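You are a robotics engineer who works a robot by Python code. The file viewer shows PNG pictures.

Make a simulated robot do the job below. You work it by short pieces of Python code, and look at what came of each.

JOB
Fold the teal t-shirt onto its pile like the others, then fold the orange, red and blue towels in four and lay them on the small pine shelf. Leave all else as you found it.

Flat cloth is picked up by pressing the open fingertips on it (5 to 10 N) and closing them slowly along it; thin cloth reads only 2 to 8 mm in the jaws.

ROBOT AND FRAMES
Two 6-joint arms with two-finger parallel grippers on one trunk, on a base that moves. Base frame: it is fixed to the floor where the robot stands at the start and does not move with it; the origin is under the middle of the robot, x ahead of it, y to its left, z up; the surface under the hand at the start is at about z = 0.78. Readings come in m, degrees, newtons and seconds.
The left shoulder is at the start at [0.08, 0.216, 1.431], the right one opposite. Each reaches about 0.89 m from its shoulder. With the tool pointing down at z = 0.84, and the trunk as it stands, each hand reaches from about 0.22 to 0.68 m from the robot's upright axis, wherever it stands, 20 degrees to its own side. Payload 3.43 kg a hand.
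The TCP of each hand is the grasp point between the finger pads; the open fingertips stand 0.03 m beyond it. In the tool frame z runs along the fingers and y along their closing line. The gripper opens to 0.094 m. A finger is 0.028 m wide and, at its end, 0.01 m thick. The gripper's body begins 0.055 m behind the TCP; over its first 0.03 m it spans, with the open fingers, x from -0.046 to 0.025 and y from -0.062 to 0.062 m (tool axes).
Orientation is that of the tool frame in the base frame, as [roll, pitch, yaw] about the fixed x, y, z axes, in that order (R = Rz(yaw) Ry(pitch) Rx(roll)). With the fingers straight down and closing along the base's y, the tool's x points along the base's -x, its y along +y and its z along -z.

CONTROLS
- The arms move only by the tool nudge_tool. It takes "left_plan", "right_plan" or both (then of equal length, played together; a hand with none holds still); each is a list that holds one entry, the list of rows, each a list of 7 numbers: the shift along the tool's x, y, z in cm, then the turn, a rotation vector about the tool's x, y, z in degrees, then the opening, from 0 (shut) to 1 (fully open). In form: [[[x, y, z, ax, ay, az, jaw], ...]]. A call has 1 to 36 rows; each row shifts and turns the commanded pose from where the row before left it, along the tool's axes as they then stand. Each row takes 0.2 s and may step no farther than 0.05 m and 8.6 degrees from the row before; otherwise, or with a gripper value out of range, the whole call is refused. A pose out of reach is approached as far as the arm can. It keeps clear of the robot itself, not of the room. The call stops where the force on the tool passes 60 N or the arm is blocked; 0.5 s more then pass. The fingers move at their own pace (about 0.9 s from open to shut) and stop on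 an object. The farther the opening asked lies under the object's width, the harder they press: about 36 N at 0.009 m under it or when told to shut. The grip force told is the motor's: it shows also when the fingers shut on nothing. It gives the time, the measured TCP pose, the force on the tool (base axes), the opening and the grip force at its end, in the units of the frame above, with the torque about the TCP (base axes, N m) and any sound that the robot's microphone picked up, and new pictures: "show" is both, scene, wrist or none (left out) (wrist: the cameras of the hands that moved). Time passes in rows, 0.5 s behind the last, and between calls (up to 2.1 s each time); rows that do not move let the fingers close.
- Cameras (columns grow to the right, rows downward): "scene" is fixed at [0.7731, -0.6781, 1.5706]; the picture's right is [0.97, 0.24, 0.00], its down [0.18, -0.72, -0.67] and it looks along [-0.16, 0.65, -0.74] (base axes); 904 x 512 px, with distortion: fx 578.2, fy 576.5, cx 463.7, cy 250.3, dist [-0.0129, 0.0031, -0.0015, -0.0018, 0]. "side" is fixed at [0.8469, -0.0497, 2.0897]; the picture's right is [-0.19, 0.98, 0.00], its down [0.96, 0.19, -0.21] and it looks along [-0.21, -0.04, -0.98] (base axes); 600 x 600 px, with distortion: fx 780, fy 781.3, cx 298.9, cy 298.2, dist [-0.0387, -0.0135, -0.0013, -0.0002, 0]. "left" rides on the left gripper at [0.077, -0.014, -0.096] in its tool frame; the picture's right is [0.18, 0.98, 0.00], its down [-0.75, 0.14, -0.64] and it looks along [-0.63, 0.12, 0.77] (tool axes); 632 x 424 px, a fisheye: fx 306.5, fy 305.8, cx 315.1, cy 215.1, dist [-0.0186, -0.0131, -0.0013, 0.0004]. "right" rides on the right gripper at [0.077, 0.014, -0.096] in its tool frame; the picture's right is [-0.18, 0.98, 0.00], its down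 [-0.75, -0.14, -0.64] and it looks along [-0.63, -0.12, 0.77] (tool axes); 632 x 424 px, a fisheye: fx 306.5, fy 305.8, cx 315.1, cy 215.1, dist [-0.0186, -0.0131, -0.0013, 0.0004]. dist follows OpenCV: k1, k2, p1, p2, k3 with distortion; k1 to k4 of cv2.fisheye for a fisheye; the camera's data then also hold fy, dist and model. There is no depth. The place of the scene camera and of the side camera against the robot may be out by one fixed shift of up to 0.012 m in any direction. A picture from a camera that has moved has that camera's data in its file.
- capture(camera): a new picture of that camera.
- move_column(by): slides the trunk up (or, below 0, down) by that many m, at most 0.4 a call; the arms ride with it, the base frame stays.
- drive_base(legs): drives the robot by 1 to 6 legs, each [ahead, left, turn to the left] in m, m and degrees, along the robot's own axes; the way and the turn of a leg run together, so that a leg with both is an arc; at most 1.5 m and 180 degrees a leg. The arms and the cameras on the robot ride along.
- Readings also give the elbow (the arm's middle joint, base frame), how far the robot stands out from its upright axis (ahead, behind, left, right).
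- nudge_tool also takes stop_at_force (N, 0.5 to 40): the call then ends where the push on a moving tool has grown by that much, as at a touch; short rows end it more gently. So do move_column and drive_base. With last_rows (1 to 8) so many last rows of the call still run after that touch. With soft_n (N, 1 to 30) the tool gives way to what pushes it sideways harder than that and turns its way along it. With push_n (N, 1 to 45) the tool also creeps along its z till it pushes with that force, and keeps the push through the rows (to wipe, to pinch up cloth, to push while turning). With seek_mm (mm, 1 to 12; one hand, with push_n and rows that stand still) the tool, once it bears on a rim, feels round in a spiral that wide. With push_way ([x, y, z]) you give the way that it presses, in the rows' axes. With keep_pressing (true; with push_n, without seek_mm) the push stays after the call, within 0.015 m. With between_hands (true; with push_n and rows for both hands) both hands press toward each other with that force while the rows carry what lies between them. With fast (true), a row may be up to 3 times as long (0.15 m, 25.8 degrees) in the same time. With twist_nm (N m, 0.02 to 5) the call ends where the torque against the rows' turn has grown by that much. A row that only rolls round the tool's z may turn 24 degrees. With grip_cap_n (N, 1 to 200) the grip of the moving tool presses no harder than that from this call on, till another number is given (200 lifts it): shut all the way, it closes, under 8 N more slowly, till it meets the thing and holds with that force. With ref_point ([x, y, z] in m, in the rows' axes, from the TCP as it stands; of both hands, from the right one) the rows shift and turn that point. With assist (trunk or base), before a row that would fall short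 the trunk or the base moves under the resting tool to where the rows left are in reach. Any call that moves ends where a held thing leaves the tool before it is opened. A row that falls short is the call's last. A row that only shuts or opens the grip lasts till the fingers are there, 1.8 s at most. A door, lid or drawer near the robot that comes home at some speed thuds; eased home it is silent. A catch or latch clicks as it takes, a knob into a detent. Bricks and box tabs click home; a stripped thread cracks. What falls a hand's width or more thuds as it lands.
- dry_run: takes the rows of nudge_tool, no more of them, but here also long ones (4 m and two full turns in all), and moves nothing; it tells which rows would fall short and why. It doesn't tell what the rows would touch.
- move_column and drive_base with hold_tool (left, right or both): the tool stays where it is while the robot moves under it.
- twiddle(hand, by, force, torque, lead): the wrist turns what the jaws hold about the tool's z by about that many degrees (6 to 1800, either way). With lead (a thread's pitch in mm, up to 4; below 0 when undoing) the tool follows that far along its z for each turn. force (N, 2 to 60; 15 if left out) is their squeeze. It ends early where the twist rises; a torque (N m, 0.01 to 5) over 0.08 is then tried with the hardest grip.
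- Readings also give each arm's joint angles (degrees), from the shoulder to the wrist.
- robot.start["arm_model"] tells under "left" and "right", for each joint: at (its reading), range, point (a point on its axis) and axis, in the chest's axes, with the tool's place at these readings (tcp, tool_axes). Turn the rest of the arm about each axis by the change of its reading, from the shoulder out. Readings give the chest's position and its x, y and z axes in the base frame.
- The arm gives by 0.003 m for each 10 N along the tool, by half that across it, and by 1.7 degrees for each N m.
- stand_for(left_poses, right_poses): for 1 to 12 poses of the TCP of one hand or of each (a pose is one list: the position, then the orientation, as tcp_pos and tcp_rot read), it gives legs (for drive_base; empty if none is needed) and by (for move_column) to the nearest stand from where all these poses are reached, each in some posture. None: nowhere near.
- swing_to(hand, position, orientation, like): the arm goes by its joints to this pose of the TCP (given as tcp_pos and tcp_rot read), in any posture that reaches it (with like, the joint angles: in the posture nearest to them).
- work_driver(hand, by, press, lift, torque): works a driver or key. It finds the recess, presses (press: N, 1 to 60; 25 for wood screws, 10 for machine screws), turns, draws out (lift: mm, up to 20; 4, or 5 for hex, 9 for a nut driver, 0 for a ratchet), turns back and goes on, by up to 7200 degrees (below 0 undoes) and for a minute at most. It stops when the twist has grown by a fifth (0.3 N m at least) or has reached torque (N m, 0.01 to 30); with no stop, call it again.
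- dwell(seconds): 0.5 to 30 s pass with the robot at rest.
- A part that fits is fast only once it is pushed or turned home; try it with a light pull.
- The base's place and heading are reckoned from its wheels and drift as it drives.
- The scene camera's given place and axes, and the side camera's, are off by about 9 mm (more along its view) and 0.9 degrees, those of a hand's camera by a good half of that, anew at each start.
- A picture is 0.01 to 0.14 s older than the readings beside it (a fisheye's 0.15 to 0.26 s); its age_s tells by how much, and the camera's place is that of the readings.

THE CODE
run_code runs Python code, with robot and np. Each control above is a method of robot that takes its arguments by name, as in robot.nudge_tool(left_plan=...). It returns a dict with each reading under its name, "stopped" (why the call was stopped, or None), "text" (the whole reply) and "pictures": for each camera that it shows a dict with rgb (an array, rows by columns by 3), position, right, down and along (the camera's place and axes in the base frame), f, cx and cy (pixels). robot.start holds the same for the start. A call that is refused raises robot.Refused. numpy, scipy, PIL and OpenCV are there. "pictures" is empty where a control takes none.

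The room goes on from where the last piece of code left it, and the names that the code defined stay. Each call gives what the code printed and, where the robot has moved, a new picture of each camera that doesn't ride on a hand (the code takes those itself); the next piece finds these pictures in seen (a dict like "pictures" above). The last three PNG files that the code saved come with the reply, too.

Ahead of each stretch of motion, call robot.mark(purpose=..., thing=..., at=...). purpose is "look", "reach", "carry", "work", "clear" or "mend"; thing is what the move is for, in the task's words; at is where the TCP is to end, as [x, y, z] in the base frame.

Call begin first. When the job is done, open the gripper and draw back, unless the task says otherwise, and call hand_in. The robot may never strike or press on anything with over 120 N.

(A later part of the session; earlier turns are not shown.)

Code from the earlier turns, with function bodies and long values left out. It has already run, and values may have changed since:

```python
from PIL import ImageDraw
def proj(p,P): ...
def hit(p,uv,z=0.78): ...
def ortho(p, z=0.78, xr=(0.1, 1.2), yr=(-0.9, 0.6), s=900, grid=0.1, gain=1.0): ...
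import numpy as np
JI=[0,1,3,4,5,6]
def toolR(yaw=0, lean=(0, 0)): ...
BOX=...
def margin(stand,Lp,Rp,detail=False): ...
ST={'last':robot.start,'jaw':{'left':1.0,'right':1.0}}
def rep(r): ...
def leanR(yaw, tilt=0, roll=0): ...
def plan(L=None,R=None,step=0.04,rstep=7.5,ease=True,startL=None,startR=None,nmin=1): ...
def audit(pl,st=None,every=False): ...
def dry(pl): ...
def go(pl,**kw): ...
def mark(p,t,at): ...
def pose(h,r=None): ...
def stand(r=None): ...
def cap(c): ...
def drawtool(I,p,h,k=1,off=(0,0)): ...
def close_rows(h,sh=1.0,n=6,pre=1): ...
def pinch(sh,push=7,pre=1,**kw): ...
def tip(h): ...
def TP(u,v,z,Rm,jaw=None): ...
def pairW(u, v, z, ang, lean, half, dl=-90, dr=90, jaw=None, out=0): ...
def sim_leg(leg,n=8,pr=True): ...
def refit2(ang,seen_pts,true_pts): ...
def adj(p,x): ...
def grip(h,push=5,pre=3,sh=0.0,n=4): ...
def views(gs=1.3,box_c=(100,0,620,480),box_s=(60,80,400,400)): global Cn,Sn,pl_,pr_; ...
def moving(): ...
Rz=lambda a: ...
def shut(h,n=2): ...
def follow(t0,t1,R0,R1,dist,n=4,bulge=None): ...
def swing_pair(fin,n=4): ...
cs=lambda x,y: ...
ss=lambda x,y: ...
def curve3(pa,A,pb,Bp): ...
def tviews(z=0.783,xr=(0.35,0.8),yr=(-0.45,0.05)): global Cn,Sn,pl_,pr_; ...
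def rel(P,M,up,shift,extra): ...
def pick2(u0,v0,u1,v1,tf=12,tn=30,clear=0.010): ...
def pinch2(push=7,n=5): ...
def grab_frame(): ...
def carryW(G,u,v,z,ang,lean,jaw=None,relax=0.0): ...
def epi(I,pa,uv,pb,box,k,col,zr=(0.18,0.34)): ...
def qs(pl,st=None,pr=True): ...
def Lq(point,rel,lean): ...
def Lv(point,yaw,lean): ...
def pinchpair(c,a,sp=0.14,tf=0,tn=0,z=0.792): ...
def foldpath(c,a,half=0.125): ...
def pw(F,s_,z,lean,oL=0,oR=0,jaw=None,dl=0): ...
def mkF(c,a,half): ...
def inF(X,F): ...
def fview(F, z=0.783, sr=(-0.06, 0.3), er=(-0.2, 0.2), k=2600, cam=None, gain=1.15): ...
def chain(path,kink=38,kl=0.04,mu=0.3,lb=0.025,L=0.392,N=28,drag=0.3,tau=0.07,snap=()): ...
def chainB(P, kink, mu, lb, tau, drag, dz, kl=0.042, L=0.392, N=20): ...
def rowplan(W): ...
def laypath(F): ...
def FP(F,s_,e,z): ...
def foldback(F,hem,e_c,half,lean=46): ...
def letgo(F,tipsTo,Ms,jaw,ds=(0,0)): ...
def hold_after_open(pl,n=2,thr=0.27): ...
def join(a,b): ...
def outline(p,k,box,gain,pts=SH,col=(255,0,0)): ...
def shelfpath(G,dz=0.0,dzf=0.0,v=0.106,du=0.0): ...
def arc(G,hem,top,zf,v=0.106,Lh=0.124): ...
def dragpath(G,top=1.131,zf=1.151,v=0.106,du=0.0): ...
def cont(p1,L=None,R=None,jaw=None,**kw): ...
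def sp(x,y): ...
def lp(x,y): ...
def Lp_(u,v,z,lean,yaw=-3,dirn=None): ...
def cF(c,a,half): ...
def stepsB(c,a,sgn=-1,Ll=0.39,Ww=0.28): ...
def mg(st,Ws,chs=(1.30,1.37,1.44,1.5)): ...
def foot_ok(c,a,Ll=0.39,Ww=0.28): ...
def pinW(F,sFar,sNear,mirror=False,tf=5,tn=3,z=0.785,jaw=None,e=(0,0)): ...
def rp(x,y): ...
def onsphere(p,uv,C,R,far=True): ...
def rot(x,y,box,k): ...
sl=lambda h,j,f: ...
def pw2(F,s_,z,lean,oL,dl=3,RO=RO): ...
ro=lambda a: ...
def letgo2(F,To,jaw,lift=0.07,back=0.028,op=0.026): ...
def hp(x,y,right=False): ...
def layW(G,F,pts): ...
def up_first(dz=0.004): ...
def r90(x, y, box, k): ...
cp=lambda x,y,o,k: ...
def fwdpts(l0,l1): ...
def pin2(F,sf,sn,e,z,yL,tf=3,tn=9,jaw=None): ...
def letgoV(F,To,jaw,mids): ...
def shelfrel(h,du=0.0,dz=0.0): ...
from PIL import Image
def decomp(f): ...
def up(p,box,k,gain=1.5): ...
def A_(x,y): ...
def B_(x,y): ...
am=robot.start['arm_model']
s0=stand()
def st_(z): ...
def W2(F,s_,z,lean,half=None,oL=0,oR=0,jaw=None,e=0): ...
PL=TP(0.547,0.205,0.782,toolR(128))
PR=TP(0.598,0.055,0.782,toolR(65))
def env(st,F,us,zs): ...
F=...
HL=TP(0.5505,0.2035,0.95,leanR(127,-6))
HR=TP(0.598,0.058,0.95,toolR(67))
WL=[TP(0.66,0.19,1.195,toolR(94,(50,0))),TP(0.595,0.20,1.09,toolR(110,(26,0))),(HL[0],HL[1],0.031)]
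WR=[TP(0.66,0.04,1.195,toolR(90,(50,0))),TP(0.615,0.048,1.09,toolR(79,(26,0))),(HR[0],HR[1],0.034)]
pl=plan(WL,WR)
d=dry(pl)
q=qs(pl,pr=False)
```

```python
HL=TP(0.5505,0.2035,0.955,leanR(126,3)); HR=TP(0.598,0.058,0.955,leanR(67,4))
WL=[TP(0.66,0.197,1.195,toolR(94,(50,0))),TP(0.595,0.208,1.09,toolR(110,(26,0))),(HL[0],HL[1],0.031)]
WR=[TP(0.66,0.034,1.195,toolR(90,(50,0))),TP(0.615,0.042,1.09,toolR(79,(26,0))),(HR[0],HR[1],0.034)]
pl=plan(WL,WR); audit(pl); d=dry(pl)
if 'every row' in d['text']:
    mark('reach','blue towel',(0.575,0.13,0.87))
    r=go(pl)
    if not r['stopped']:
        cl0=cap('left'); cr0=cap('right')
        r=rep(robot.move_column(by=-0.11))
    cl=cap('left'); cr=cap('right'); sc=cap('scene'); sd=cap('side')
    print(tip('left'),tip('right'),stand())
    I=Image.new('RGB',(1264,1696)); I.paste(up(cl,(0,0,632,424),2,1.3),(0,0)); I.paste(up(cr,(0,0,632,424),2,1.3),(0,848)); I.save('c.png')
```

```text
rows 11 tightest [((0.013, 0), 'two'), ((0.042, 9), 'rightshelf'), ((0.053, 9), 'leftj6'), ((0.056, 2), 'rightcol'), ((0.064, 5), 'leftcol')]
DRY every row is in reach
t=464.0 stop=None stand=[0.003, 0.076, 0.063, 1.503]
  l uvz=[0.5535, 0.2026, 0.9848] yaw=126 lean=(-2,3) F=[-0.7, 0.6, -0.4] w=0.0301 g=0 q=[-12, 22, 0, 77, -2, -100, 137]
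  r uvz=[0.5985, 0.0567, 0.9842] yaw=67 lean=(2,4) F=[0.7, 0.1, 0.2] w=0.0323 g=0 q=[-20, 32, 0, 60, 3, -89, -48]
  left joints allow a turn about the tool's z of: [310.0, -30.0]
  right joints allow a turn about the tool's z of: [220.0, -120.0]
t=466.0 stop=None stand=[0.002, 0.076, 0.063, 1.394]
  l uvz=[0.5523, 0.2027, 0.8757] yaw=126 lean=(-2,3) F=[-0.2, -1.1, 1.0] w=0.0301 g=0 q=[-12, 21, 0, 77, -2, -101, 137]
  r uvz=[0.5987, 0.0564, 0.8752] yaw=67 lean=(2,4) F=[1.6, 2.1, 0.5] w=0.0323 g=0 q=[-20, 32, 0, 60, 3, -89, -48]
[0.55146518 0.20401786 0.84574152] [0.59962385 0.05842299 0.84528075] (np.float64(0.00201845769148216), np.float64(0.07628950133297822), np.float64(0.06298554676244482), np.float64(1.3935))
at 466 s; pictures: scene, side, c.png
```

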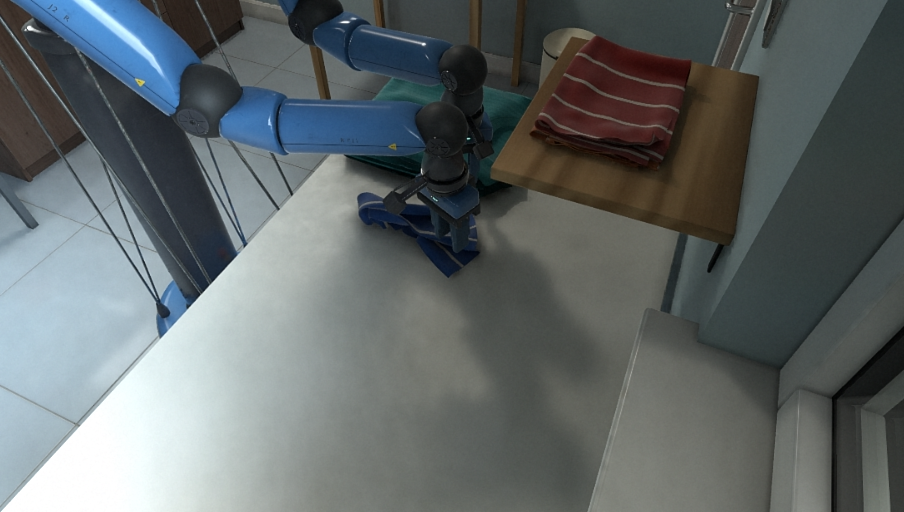

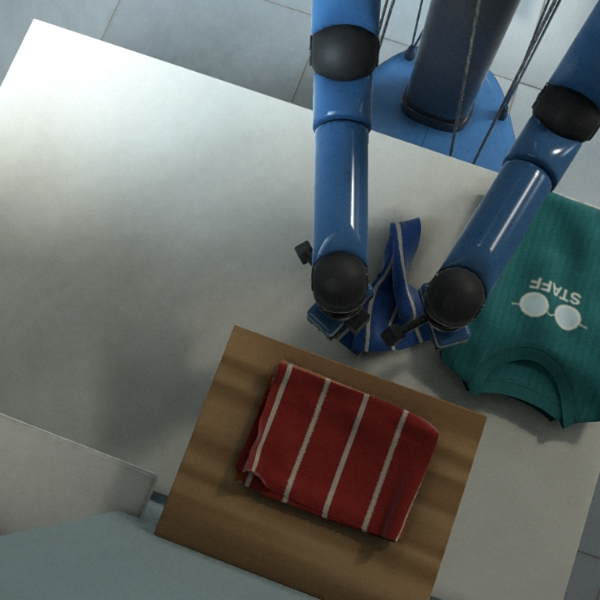

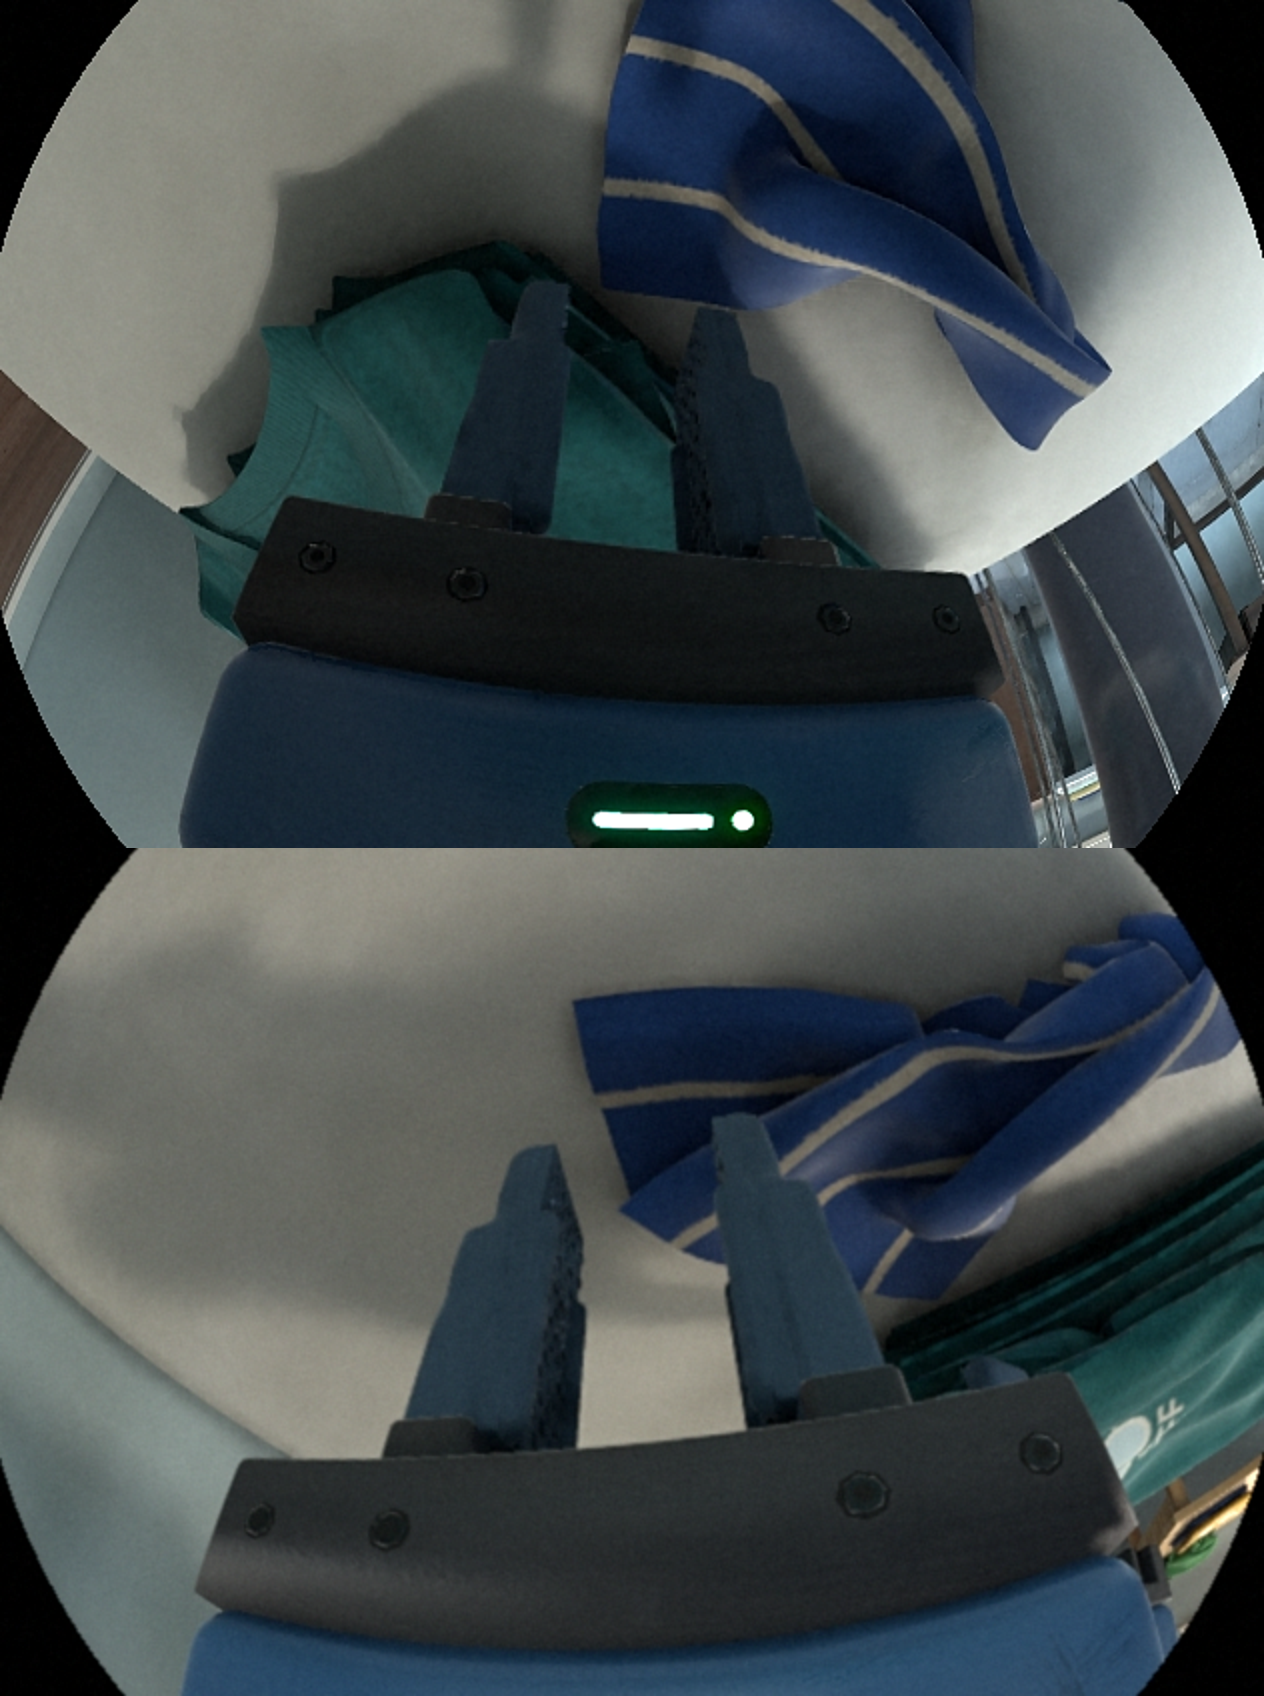

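```python
def C_(x,y): return ((x+.5)/2-.5,((y%848)+.5)/2-.5)
for nm,a in {'cL':(601,287),'s1':(604,187),'s2':(628,45),'long':(745,309),'humpfoot':(720,200),'pilecorner':(497,240),'pile2':(570,285),'pile3':(672,365)}.items(): print('L',nm,hit(cl,C_(*a),0.782).round(4))
for nm,a in {'cR':(573,1001),'s4':(598,1101),'long':(720,987),'cL':(935,1298),'s1':(870,1293)}.items(): print('R',nm,hit(cr,C_(*a),0.782).round(4))
def footp(I,P,M,w,xr,yr,s,col):
    D=ImageDraw.Draw(I); t=P+0.03*M[:,2]
    for sg in (1,-1):
        q=[t+M[:,0]*a+M[:,1]*sg*(w/2+b) for a,b in ((-.014,0),(.014,0),(.014,.01),(-.014,.01),(-.014,0))]
        D.line([((yr[1]-p[1])*s,(xr[1]-p[0])*s) for p in q],fill=col,width=2)
xr=(0.49,0.63); yr=(0.14,0.28); o1=ortho(cl,0.782,xr,yr,6000,0.02,1.6); footp(o1,*pose('left'),0.030,xr,yr,6000,(255,0,0))
xr2=(0.52,0.66); yr2=(0.0,0.14); o2=ortho(cr,0.782,xr2,yr2,6000,0.02,1.6); footp(o2,*pose('right'),0.0325,xr2,yr2,6000,(255,0,0))
I=Image.new('RGB',(o1.width*2,o1.height)); I.paste(o1,(0,0)); I.paste(o2,(o1.width,0)); I.save('a.png')
I=Image.new('RGB',(1264,1696)); I.paste(up(cl0,(0,0,632,424),2,1.3),(0,0)); I.paste(up(cr0,(0,0,632,424),2,1.3),(0,848)); I.save('c.png')
print(decomp(close_rows)); print(decomp(drawtool))
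```

```text
L cL [0.5448 0.2264 0.782 ]
L s1 [0.5706 0.1995 0.782 ]
L s2 [0.5992 0.1619 0.782 ]
L long [0.504  0.1949 0.782 ]
L humpfoot [0.5424 0.1753 0.782 ]
L pilecorner [0.5824 0.2384 0.782 ]
L pile2 [0.5528 0.2336 0.782 ]
L pile3 [0.5026 0.2308 0.782 ]
R cR [0.5966 0.026  0.782 ]
R s4 [0.6108 0.0597 0.782 ]
R long [0.5565 0.0465 0.782 ]
R cL [0.5336 0.2266 0.782 ]
R s1 [0.5619 0.203  0.782 ]
w0=(ST['jaw'][h]*0.094); ws=(list(np.linspace(w0,0.014,n)[1:None])+[0.0]); L142:; i=next(range(pre)); append [0,0,0,0,0,0,(w0/0.094)]; ->L142; L176:; []; rows=i; i=?; p=w0; L192:; w=next(ws); rows.append([0,float((((sh*(p-max(w,0.004)))/2)*100)),0,0,0,0,float((w/0.094))]); p=w; ->L192; L338:; ?; return (rows+([[]+(0, 0, 0, 0, 0, 0, 0.0)]*2)); ?; i=?
P=pose(h)[0]; Rm=pose(h)[1]; w=(ST['last'][(h+'_grip_width')]/2); D=ImageDraw.Draw(I); L116:; y=next((-w,w)); L126:; x=next((-0.012, 0.012)); u=(((proj(p,(P+(Rm@[x,y,0.03])))-off)+0.5)*k)[0]; v=(((proj(p,(P+(Rm@[x,y,0.03])))-off)+0.5)*k)[1]; D.ellipse([(u-2),(v-2),(u+2),(v+2)],fill=(255, 0, 0)); ->L126; L260:; ?; ->L116; L268:; ?; return I
at 466 s; pictures: a.png, c.png
```

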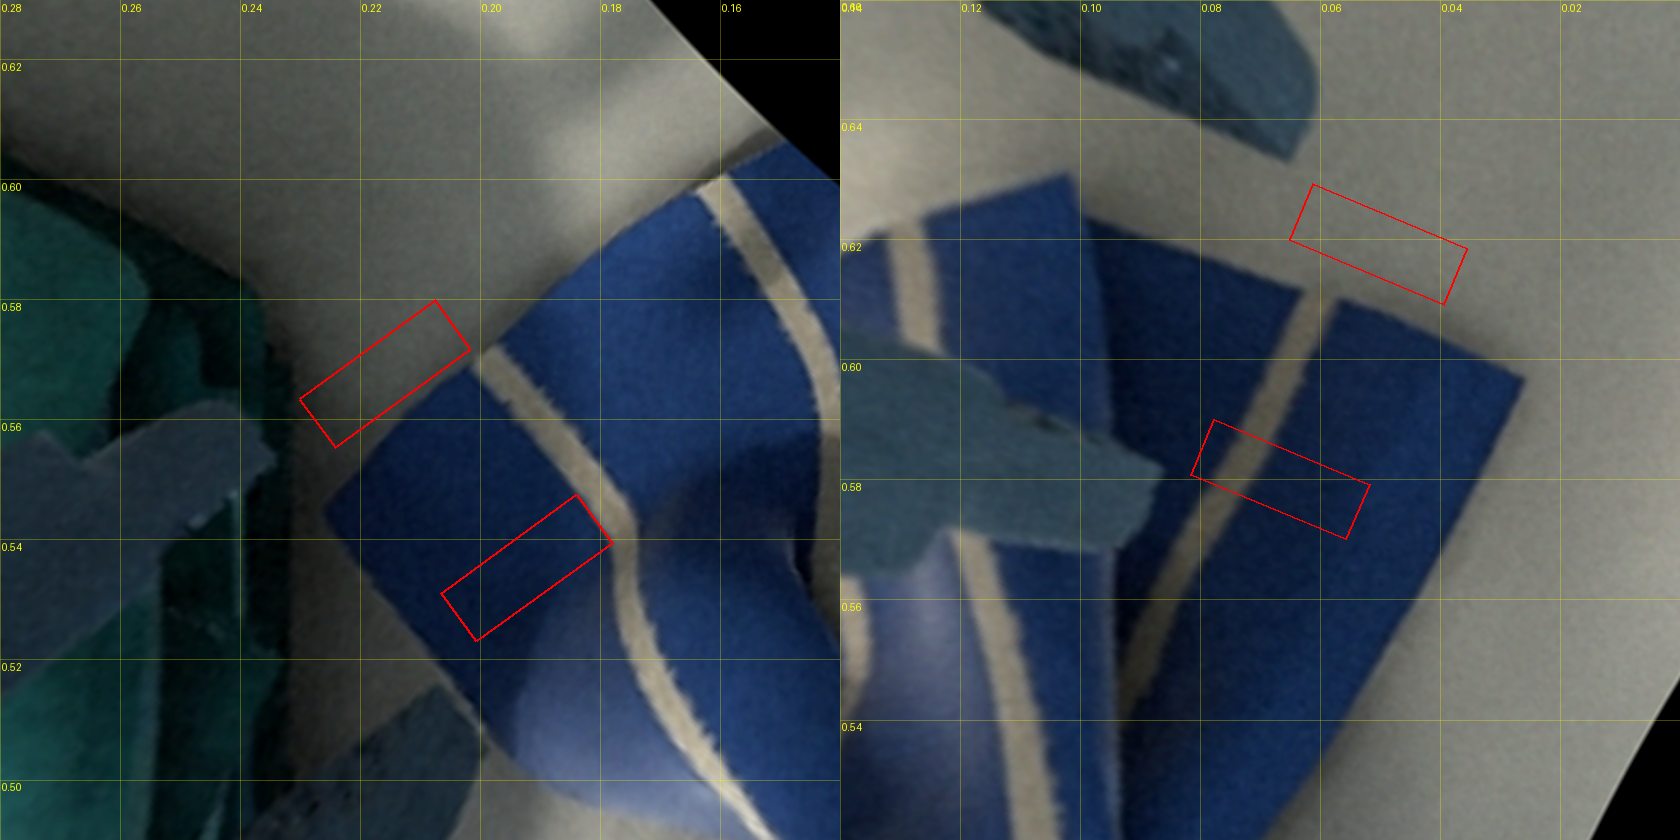

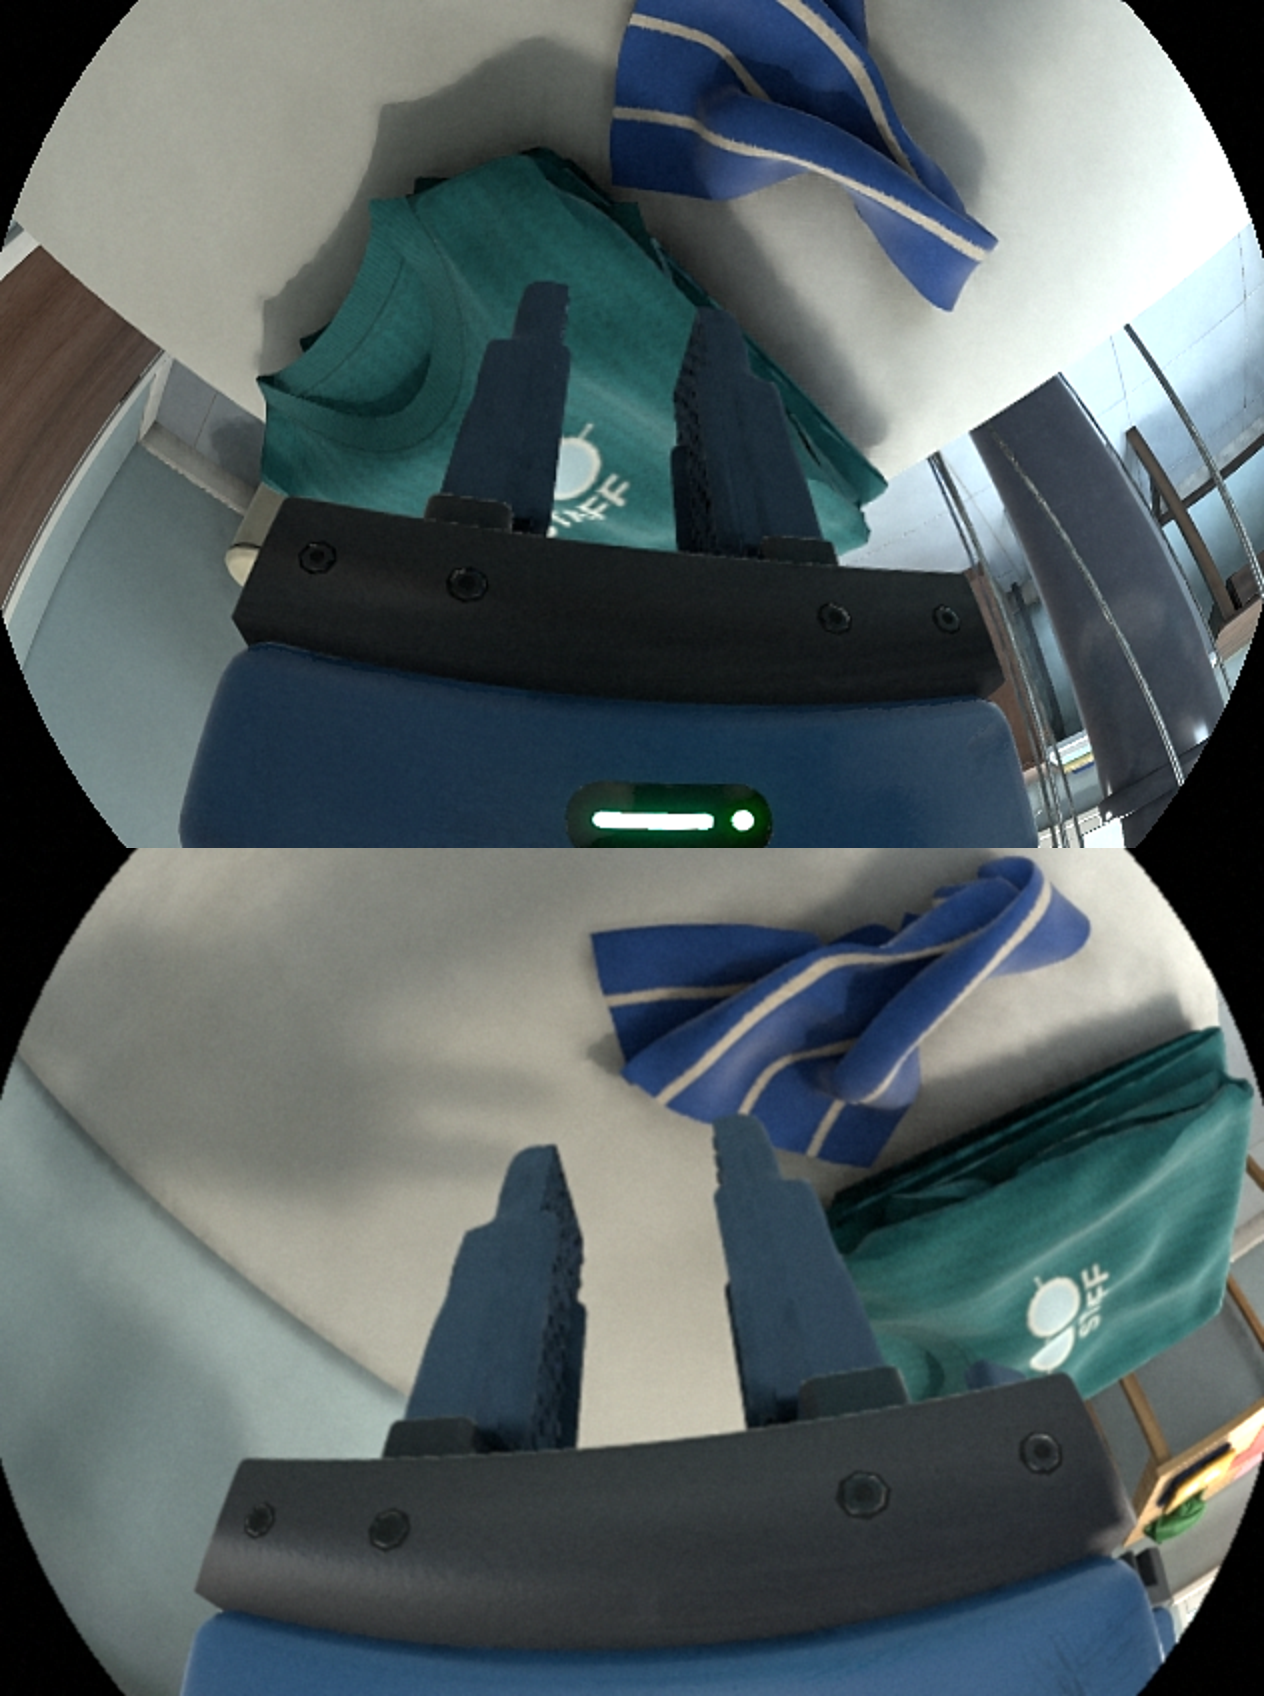

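```python
print('L0',hit(cl0,C_(612,186),0.782).round(4),hit(cl0,C_(613,114),0.782).round(4))
print('R0',hit(cr0,C_(591,935),0.782).round(4),hit(cr0,C_(606,1002),0.782).round(4))
ims=[]
for h,p,box in (('left',cl,(235,120,395,200)),('right',cr,(235,115,395,195))):
    I=up(p,box,10,1.8); P,M=pose(h); w=ST['last'][h+'_grip_width']/2; D=ImageDraw.Draw(I)
    for sg in (1,-1):
        q=[(proj(p,P+M@[a,sg*(w+b),0.03])-box[:2]+.5)*10 for a,b in ((-.014,0),(.014,0),(.014,.01),(-.014,.01),(-.014,0))]
        D.line([tuple(x) for x in q],fill=(255,0,0),width=2)
        q=[(proj(p,P+M@[.014,sg*(w+b),z])-box[:2]+.5)*10 for b,z in ((0,.03),(0,0.0))]; D.line([tuple(x) for x in q],fill=(255,255,0),width=2)
    ims.append(I)
I=Image.new('RGB',(1600,1600)); I.paste(ims[0],(0,0)); I.paste(ims[1],(0,800)); I.save('a.png')
I=up(sc,(400,190,510,290),10,1.8); drawtool(I,sc,'right',10,(400,190)); I.save('b.png')
```

```text
L0 [0.5452 0.2284 0.782 ] [0.5725 0.2013 0.782 ]
R0 [0.597  0.0274 0.782 ] [0.6109 0.0603 0.782 ]
at 466 s; pictures: a.png, b.png
```

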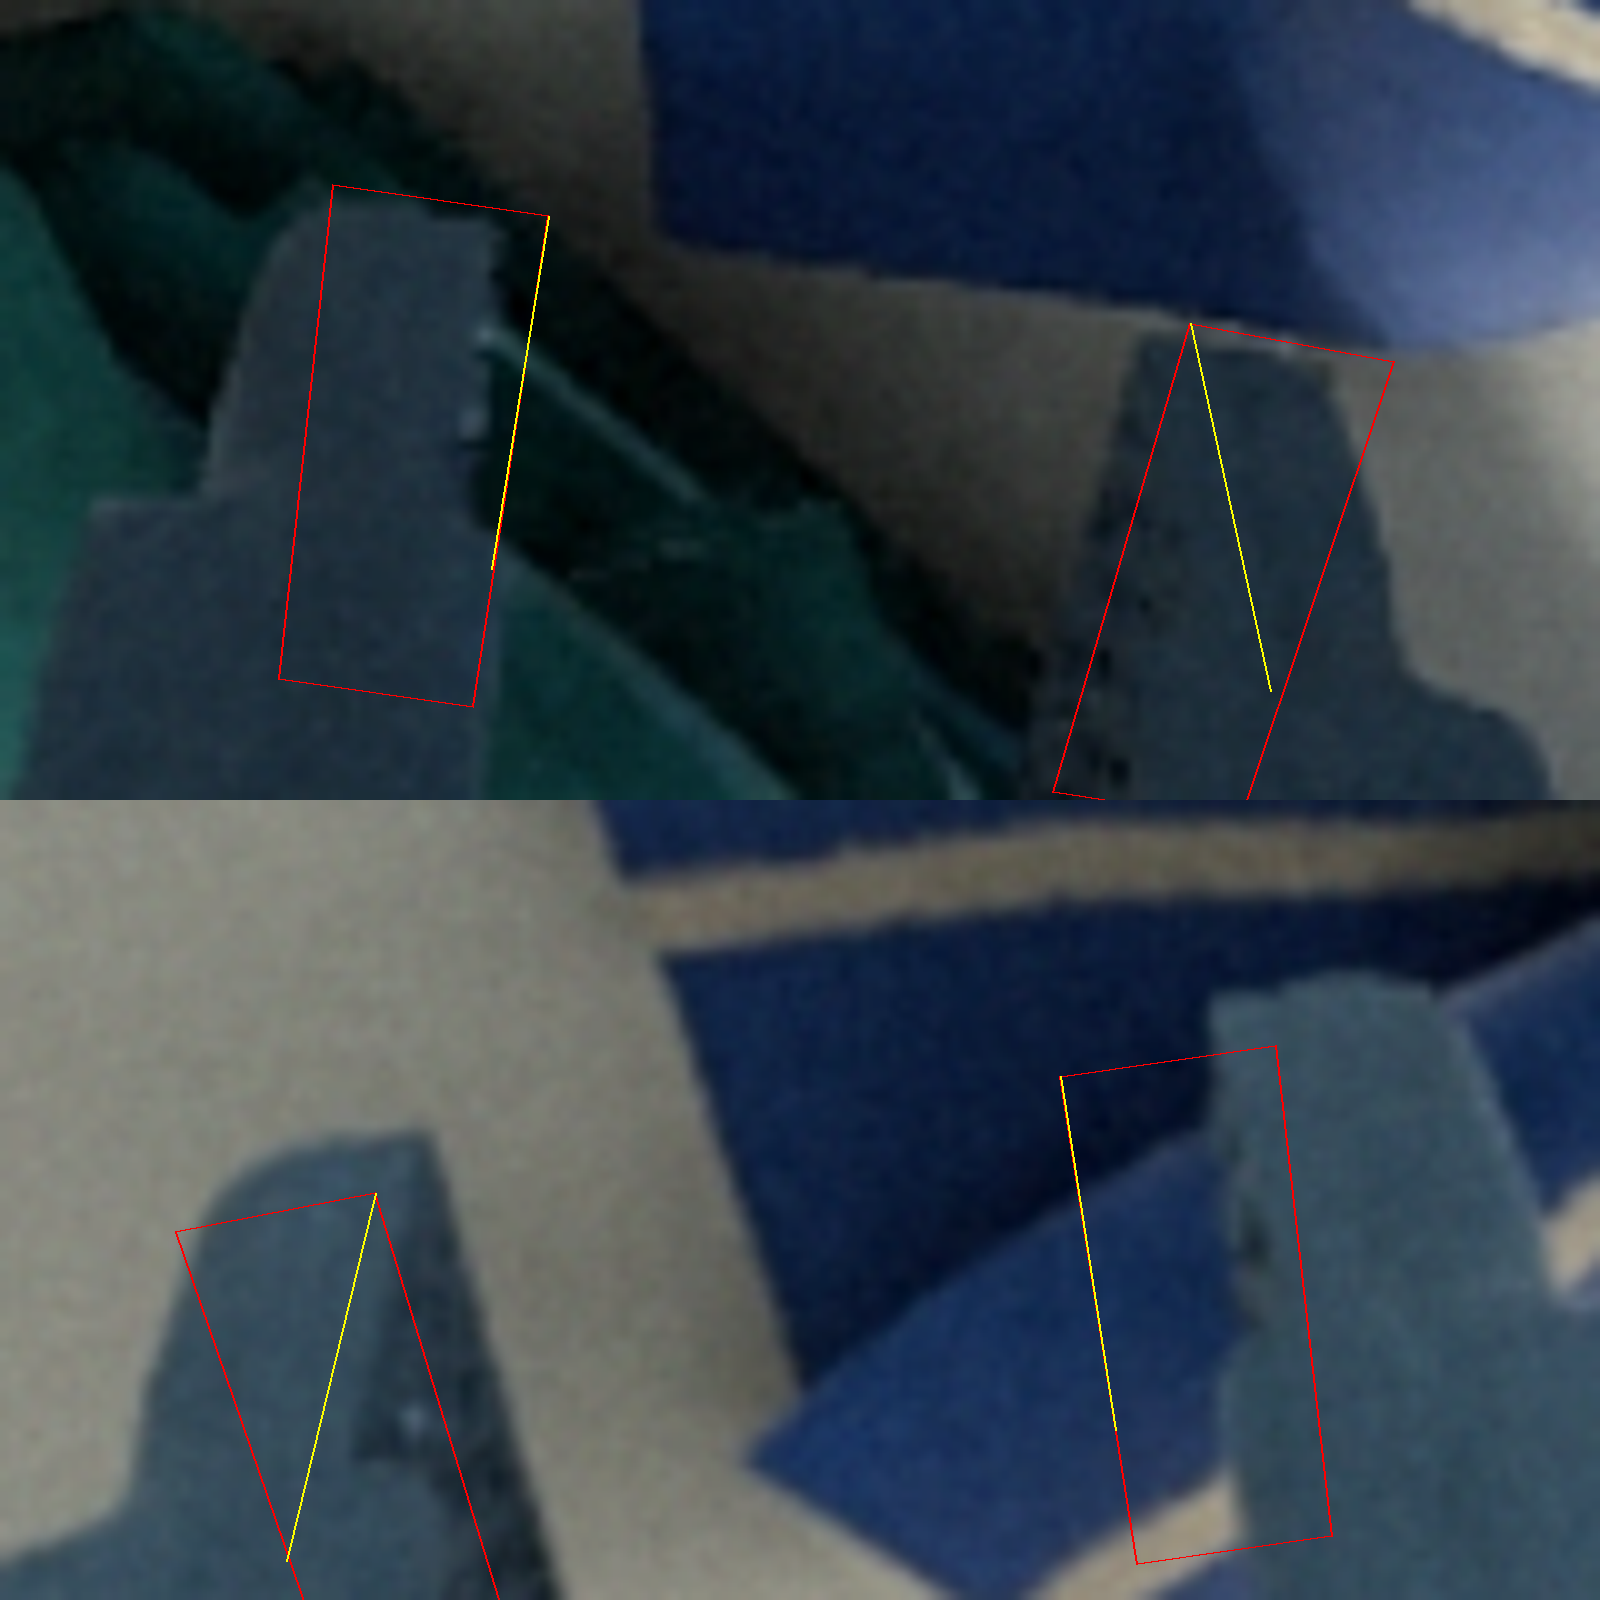

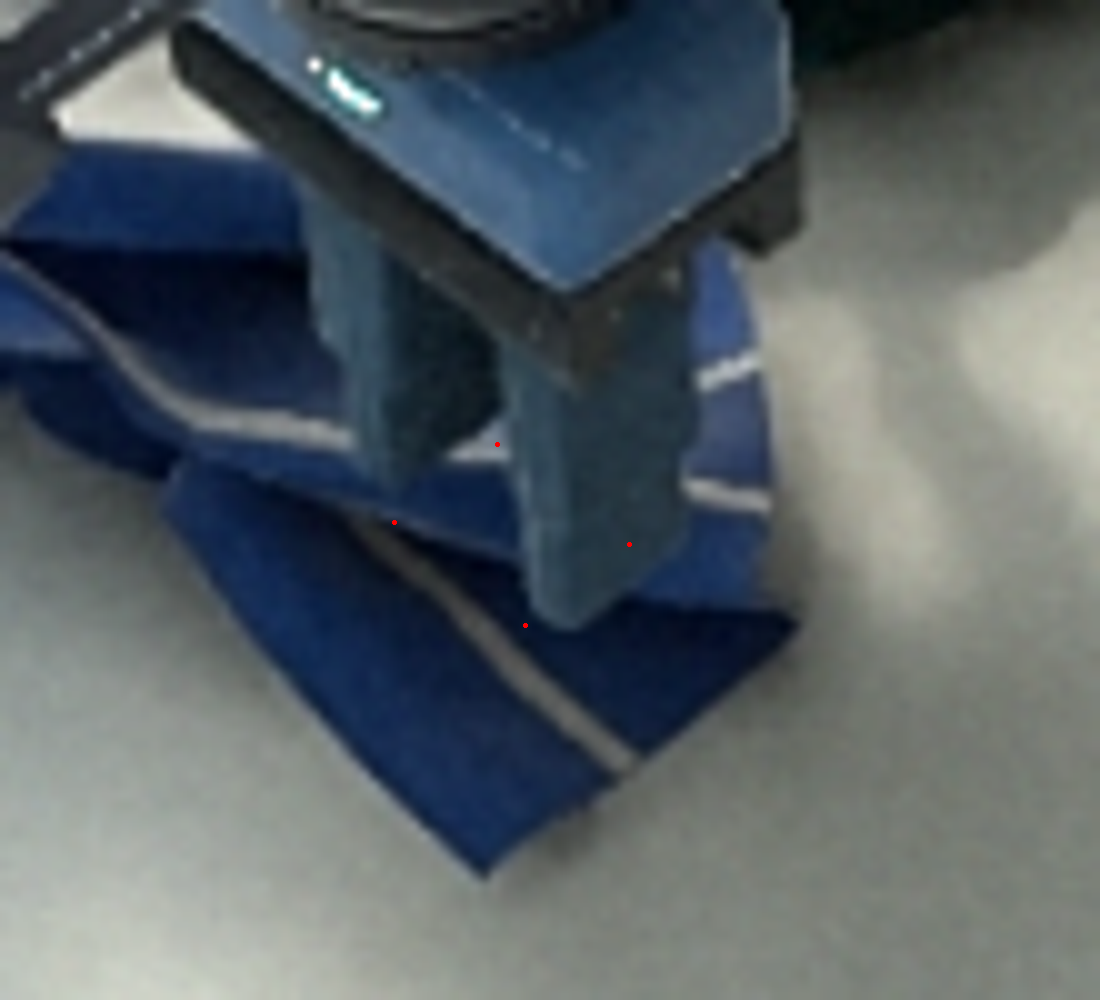

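```python
ML=leanR(130,3); MR=leanR(67,3)
WL=[TP(0.5485,0.2015,0.81,ML,0.033),TP(0.547,0.2025,0.786,ML,0.033)]
WR=[TP(0.5975,0.0515,0.81,MR,0.034),TP(0.597,0.051,0.786,MR,0.034)]
pl=plan(WL,WR,step=0.022); audit(pl); d=dry(pl)
if 'every row' in d['text']:
    mark('reach','blue towel',(0.572,0.127,0.813))
    r=go(pl)
    cl=cap('left'); cr=cap('right')
    I=Image.new('RGB',(1280,1200)); I.paste(up(cl,(155,60,475,210),4,1.7),(0,0)); I.paste(up(cr,(155,60,475,210),4,1.7),(0,600)); I.save('c.png')
```

```text
rows 5 tightest [((0.021, 0), 'two'), ((0.025, 5), 'rightreach'), ((0.057, 0), 'leftj6'), ((0.071, 5), 'leftreach'), ((0.072, 2), 'leftcol')]
DRY every row is in reach
t=467.4 stop=None stand=[0.002, 0.076, 0.063, 1.393]
  l uvz=[0.5481, 0.2013, 0.8159] yaw=130 lean=(-2,2) F=[-0.3, -1.8, 0.1] w=0.0331 g=0 q=[-12, 22, 0, 66, -2, -90, 142]
  r uvz=[0.5959, 0.0488, 0.8155] yaw=67 lean=(1,2) F=[2.3, 1.3, 0.6] w=0.0323 g=0 q=[-19, 34, 0, 45, 2, -78, -48]
  left joints allow a turn about the tool's z of: [310.0, -30.0]
  right joints allow a turn about the tool's z of: [220.0, -120.0]
at 467 s; pictures: scene, side, c.png
```

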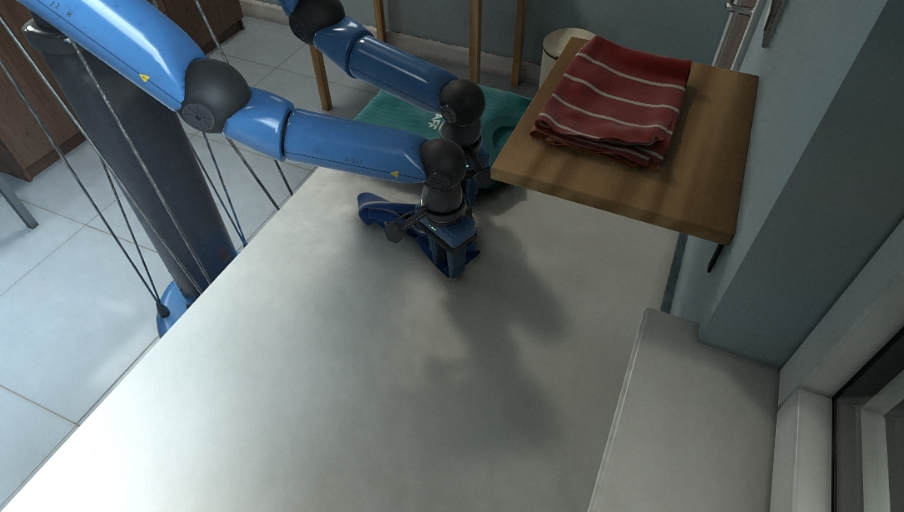

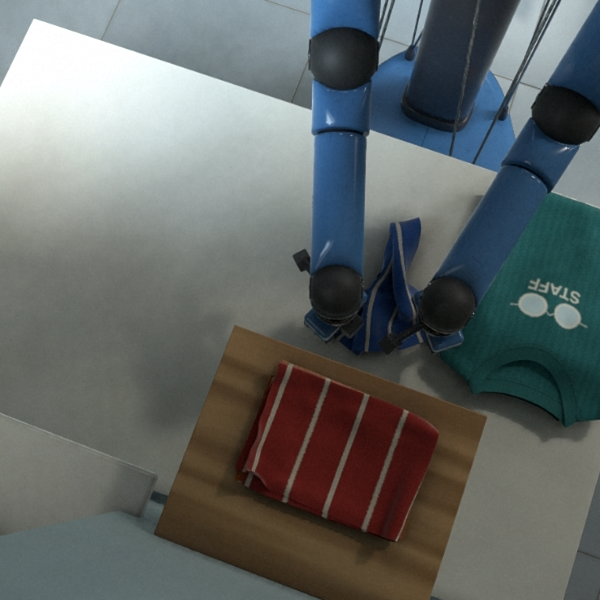

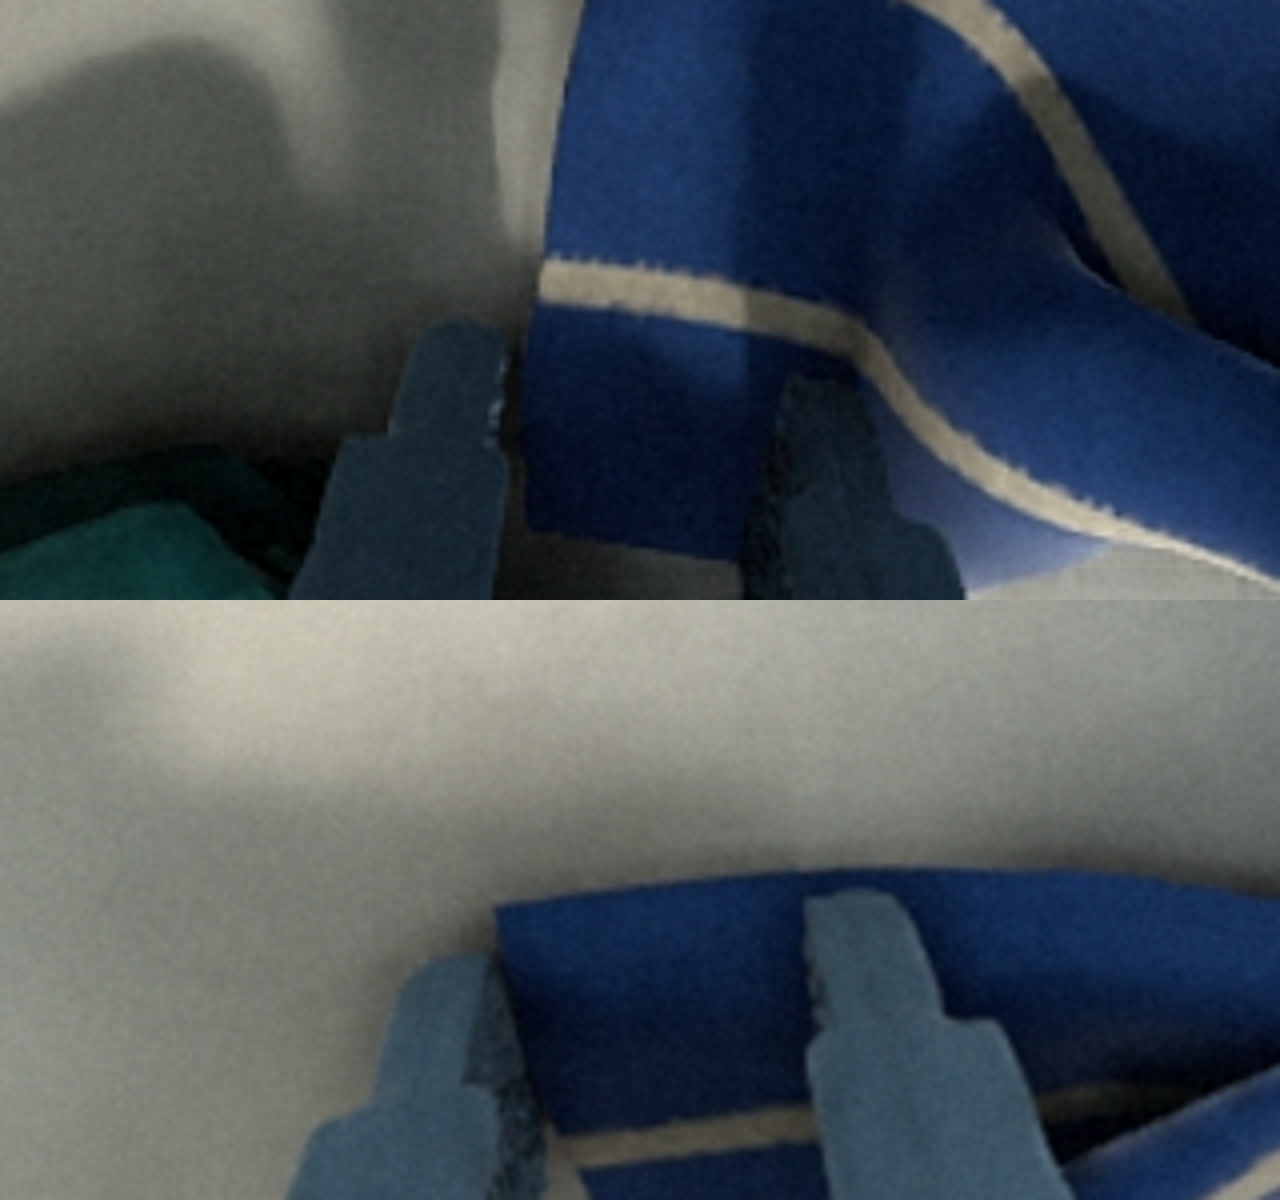

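```python
r=pinch2(5,5)
cl=cap('left'); cr=cap('right')
I=Image.new('RGB',(1280,1200)); I.paste(up(cl,(155,60,475,210),4,1.7),(0,0)); I.paste(up(cr,(155,60,475,210),4,1.7),(0,600)); I.save('c.png')
```

```text
t=468.5 stop=None stand=[0.002, 0.076, 0.063, 1.394]
  l uvz=[0.5481, 0.2014, 0.8117] yaw=130 lean=(-2,2) F=[-0.9, -1.7, 3.3] w=0.0330 g=0 q=[-12, 22, 0, 65, -2, -90, 142]
  r uvz=[0.5961, 0.0494, 0.8121] yaw=67 lean=(1,2) F=[3.0, 1.0, 2.4] w=0.0323 g=0 q=[-19, 35, 0, 44, 2, -76, -48]
  left_mean force: [-0.83, -1.71, 1.98]
  right_mean force: [2.46, 0.17, 1.55]
  left joints allow a turn about the tool's z of: [310.0, -30.0]
  right joints allow a turn about the tool's z of: [220.0, -120.0]
t=478.3 stop=None stand=[0.001, 0.076, 0.063, 1.394]
  l uvz=[0.5476, 0.2016, 0.8113] yaw=130 lean=(-2,2) F=[-0.3, -1.0, 4.9] w=0.0024 g=36 q=[-12, 22, 0, 65, -2, -89, 141]
  r uvz=[0.596, 0.0503, 0.8119] yaw=67 lean=(1,2) F=[0.8, -0.1, 5.2] w=0.0019 g=36 q=[-19, 35, 0, 43, 2, -76, -48]
  left_mean force: [-0.64, -0.36, 5.03]
  right_mean force: [2.85, 1.03, 5.09]
  left joints allow a turn about the tool's z of: [310.0, -30.0]
  right joints allow a turn about the tool's z of: [220.0, -120.0]
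at 478 s; pictures: scene, side, c.png
```

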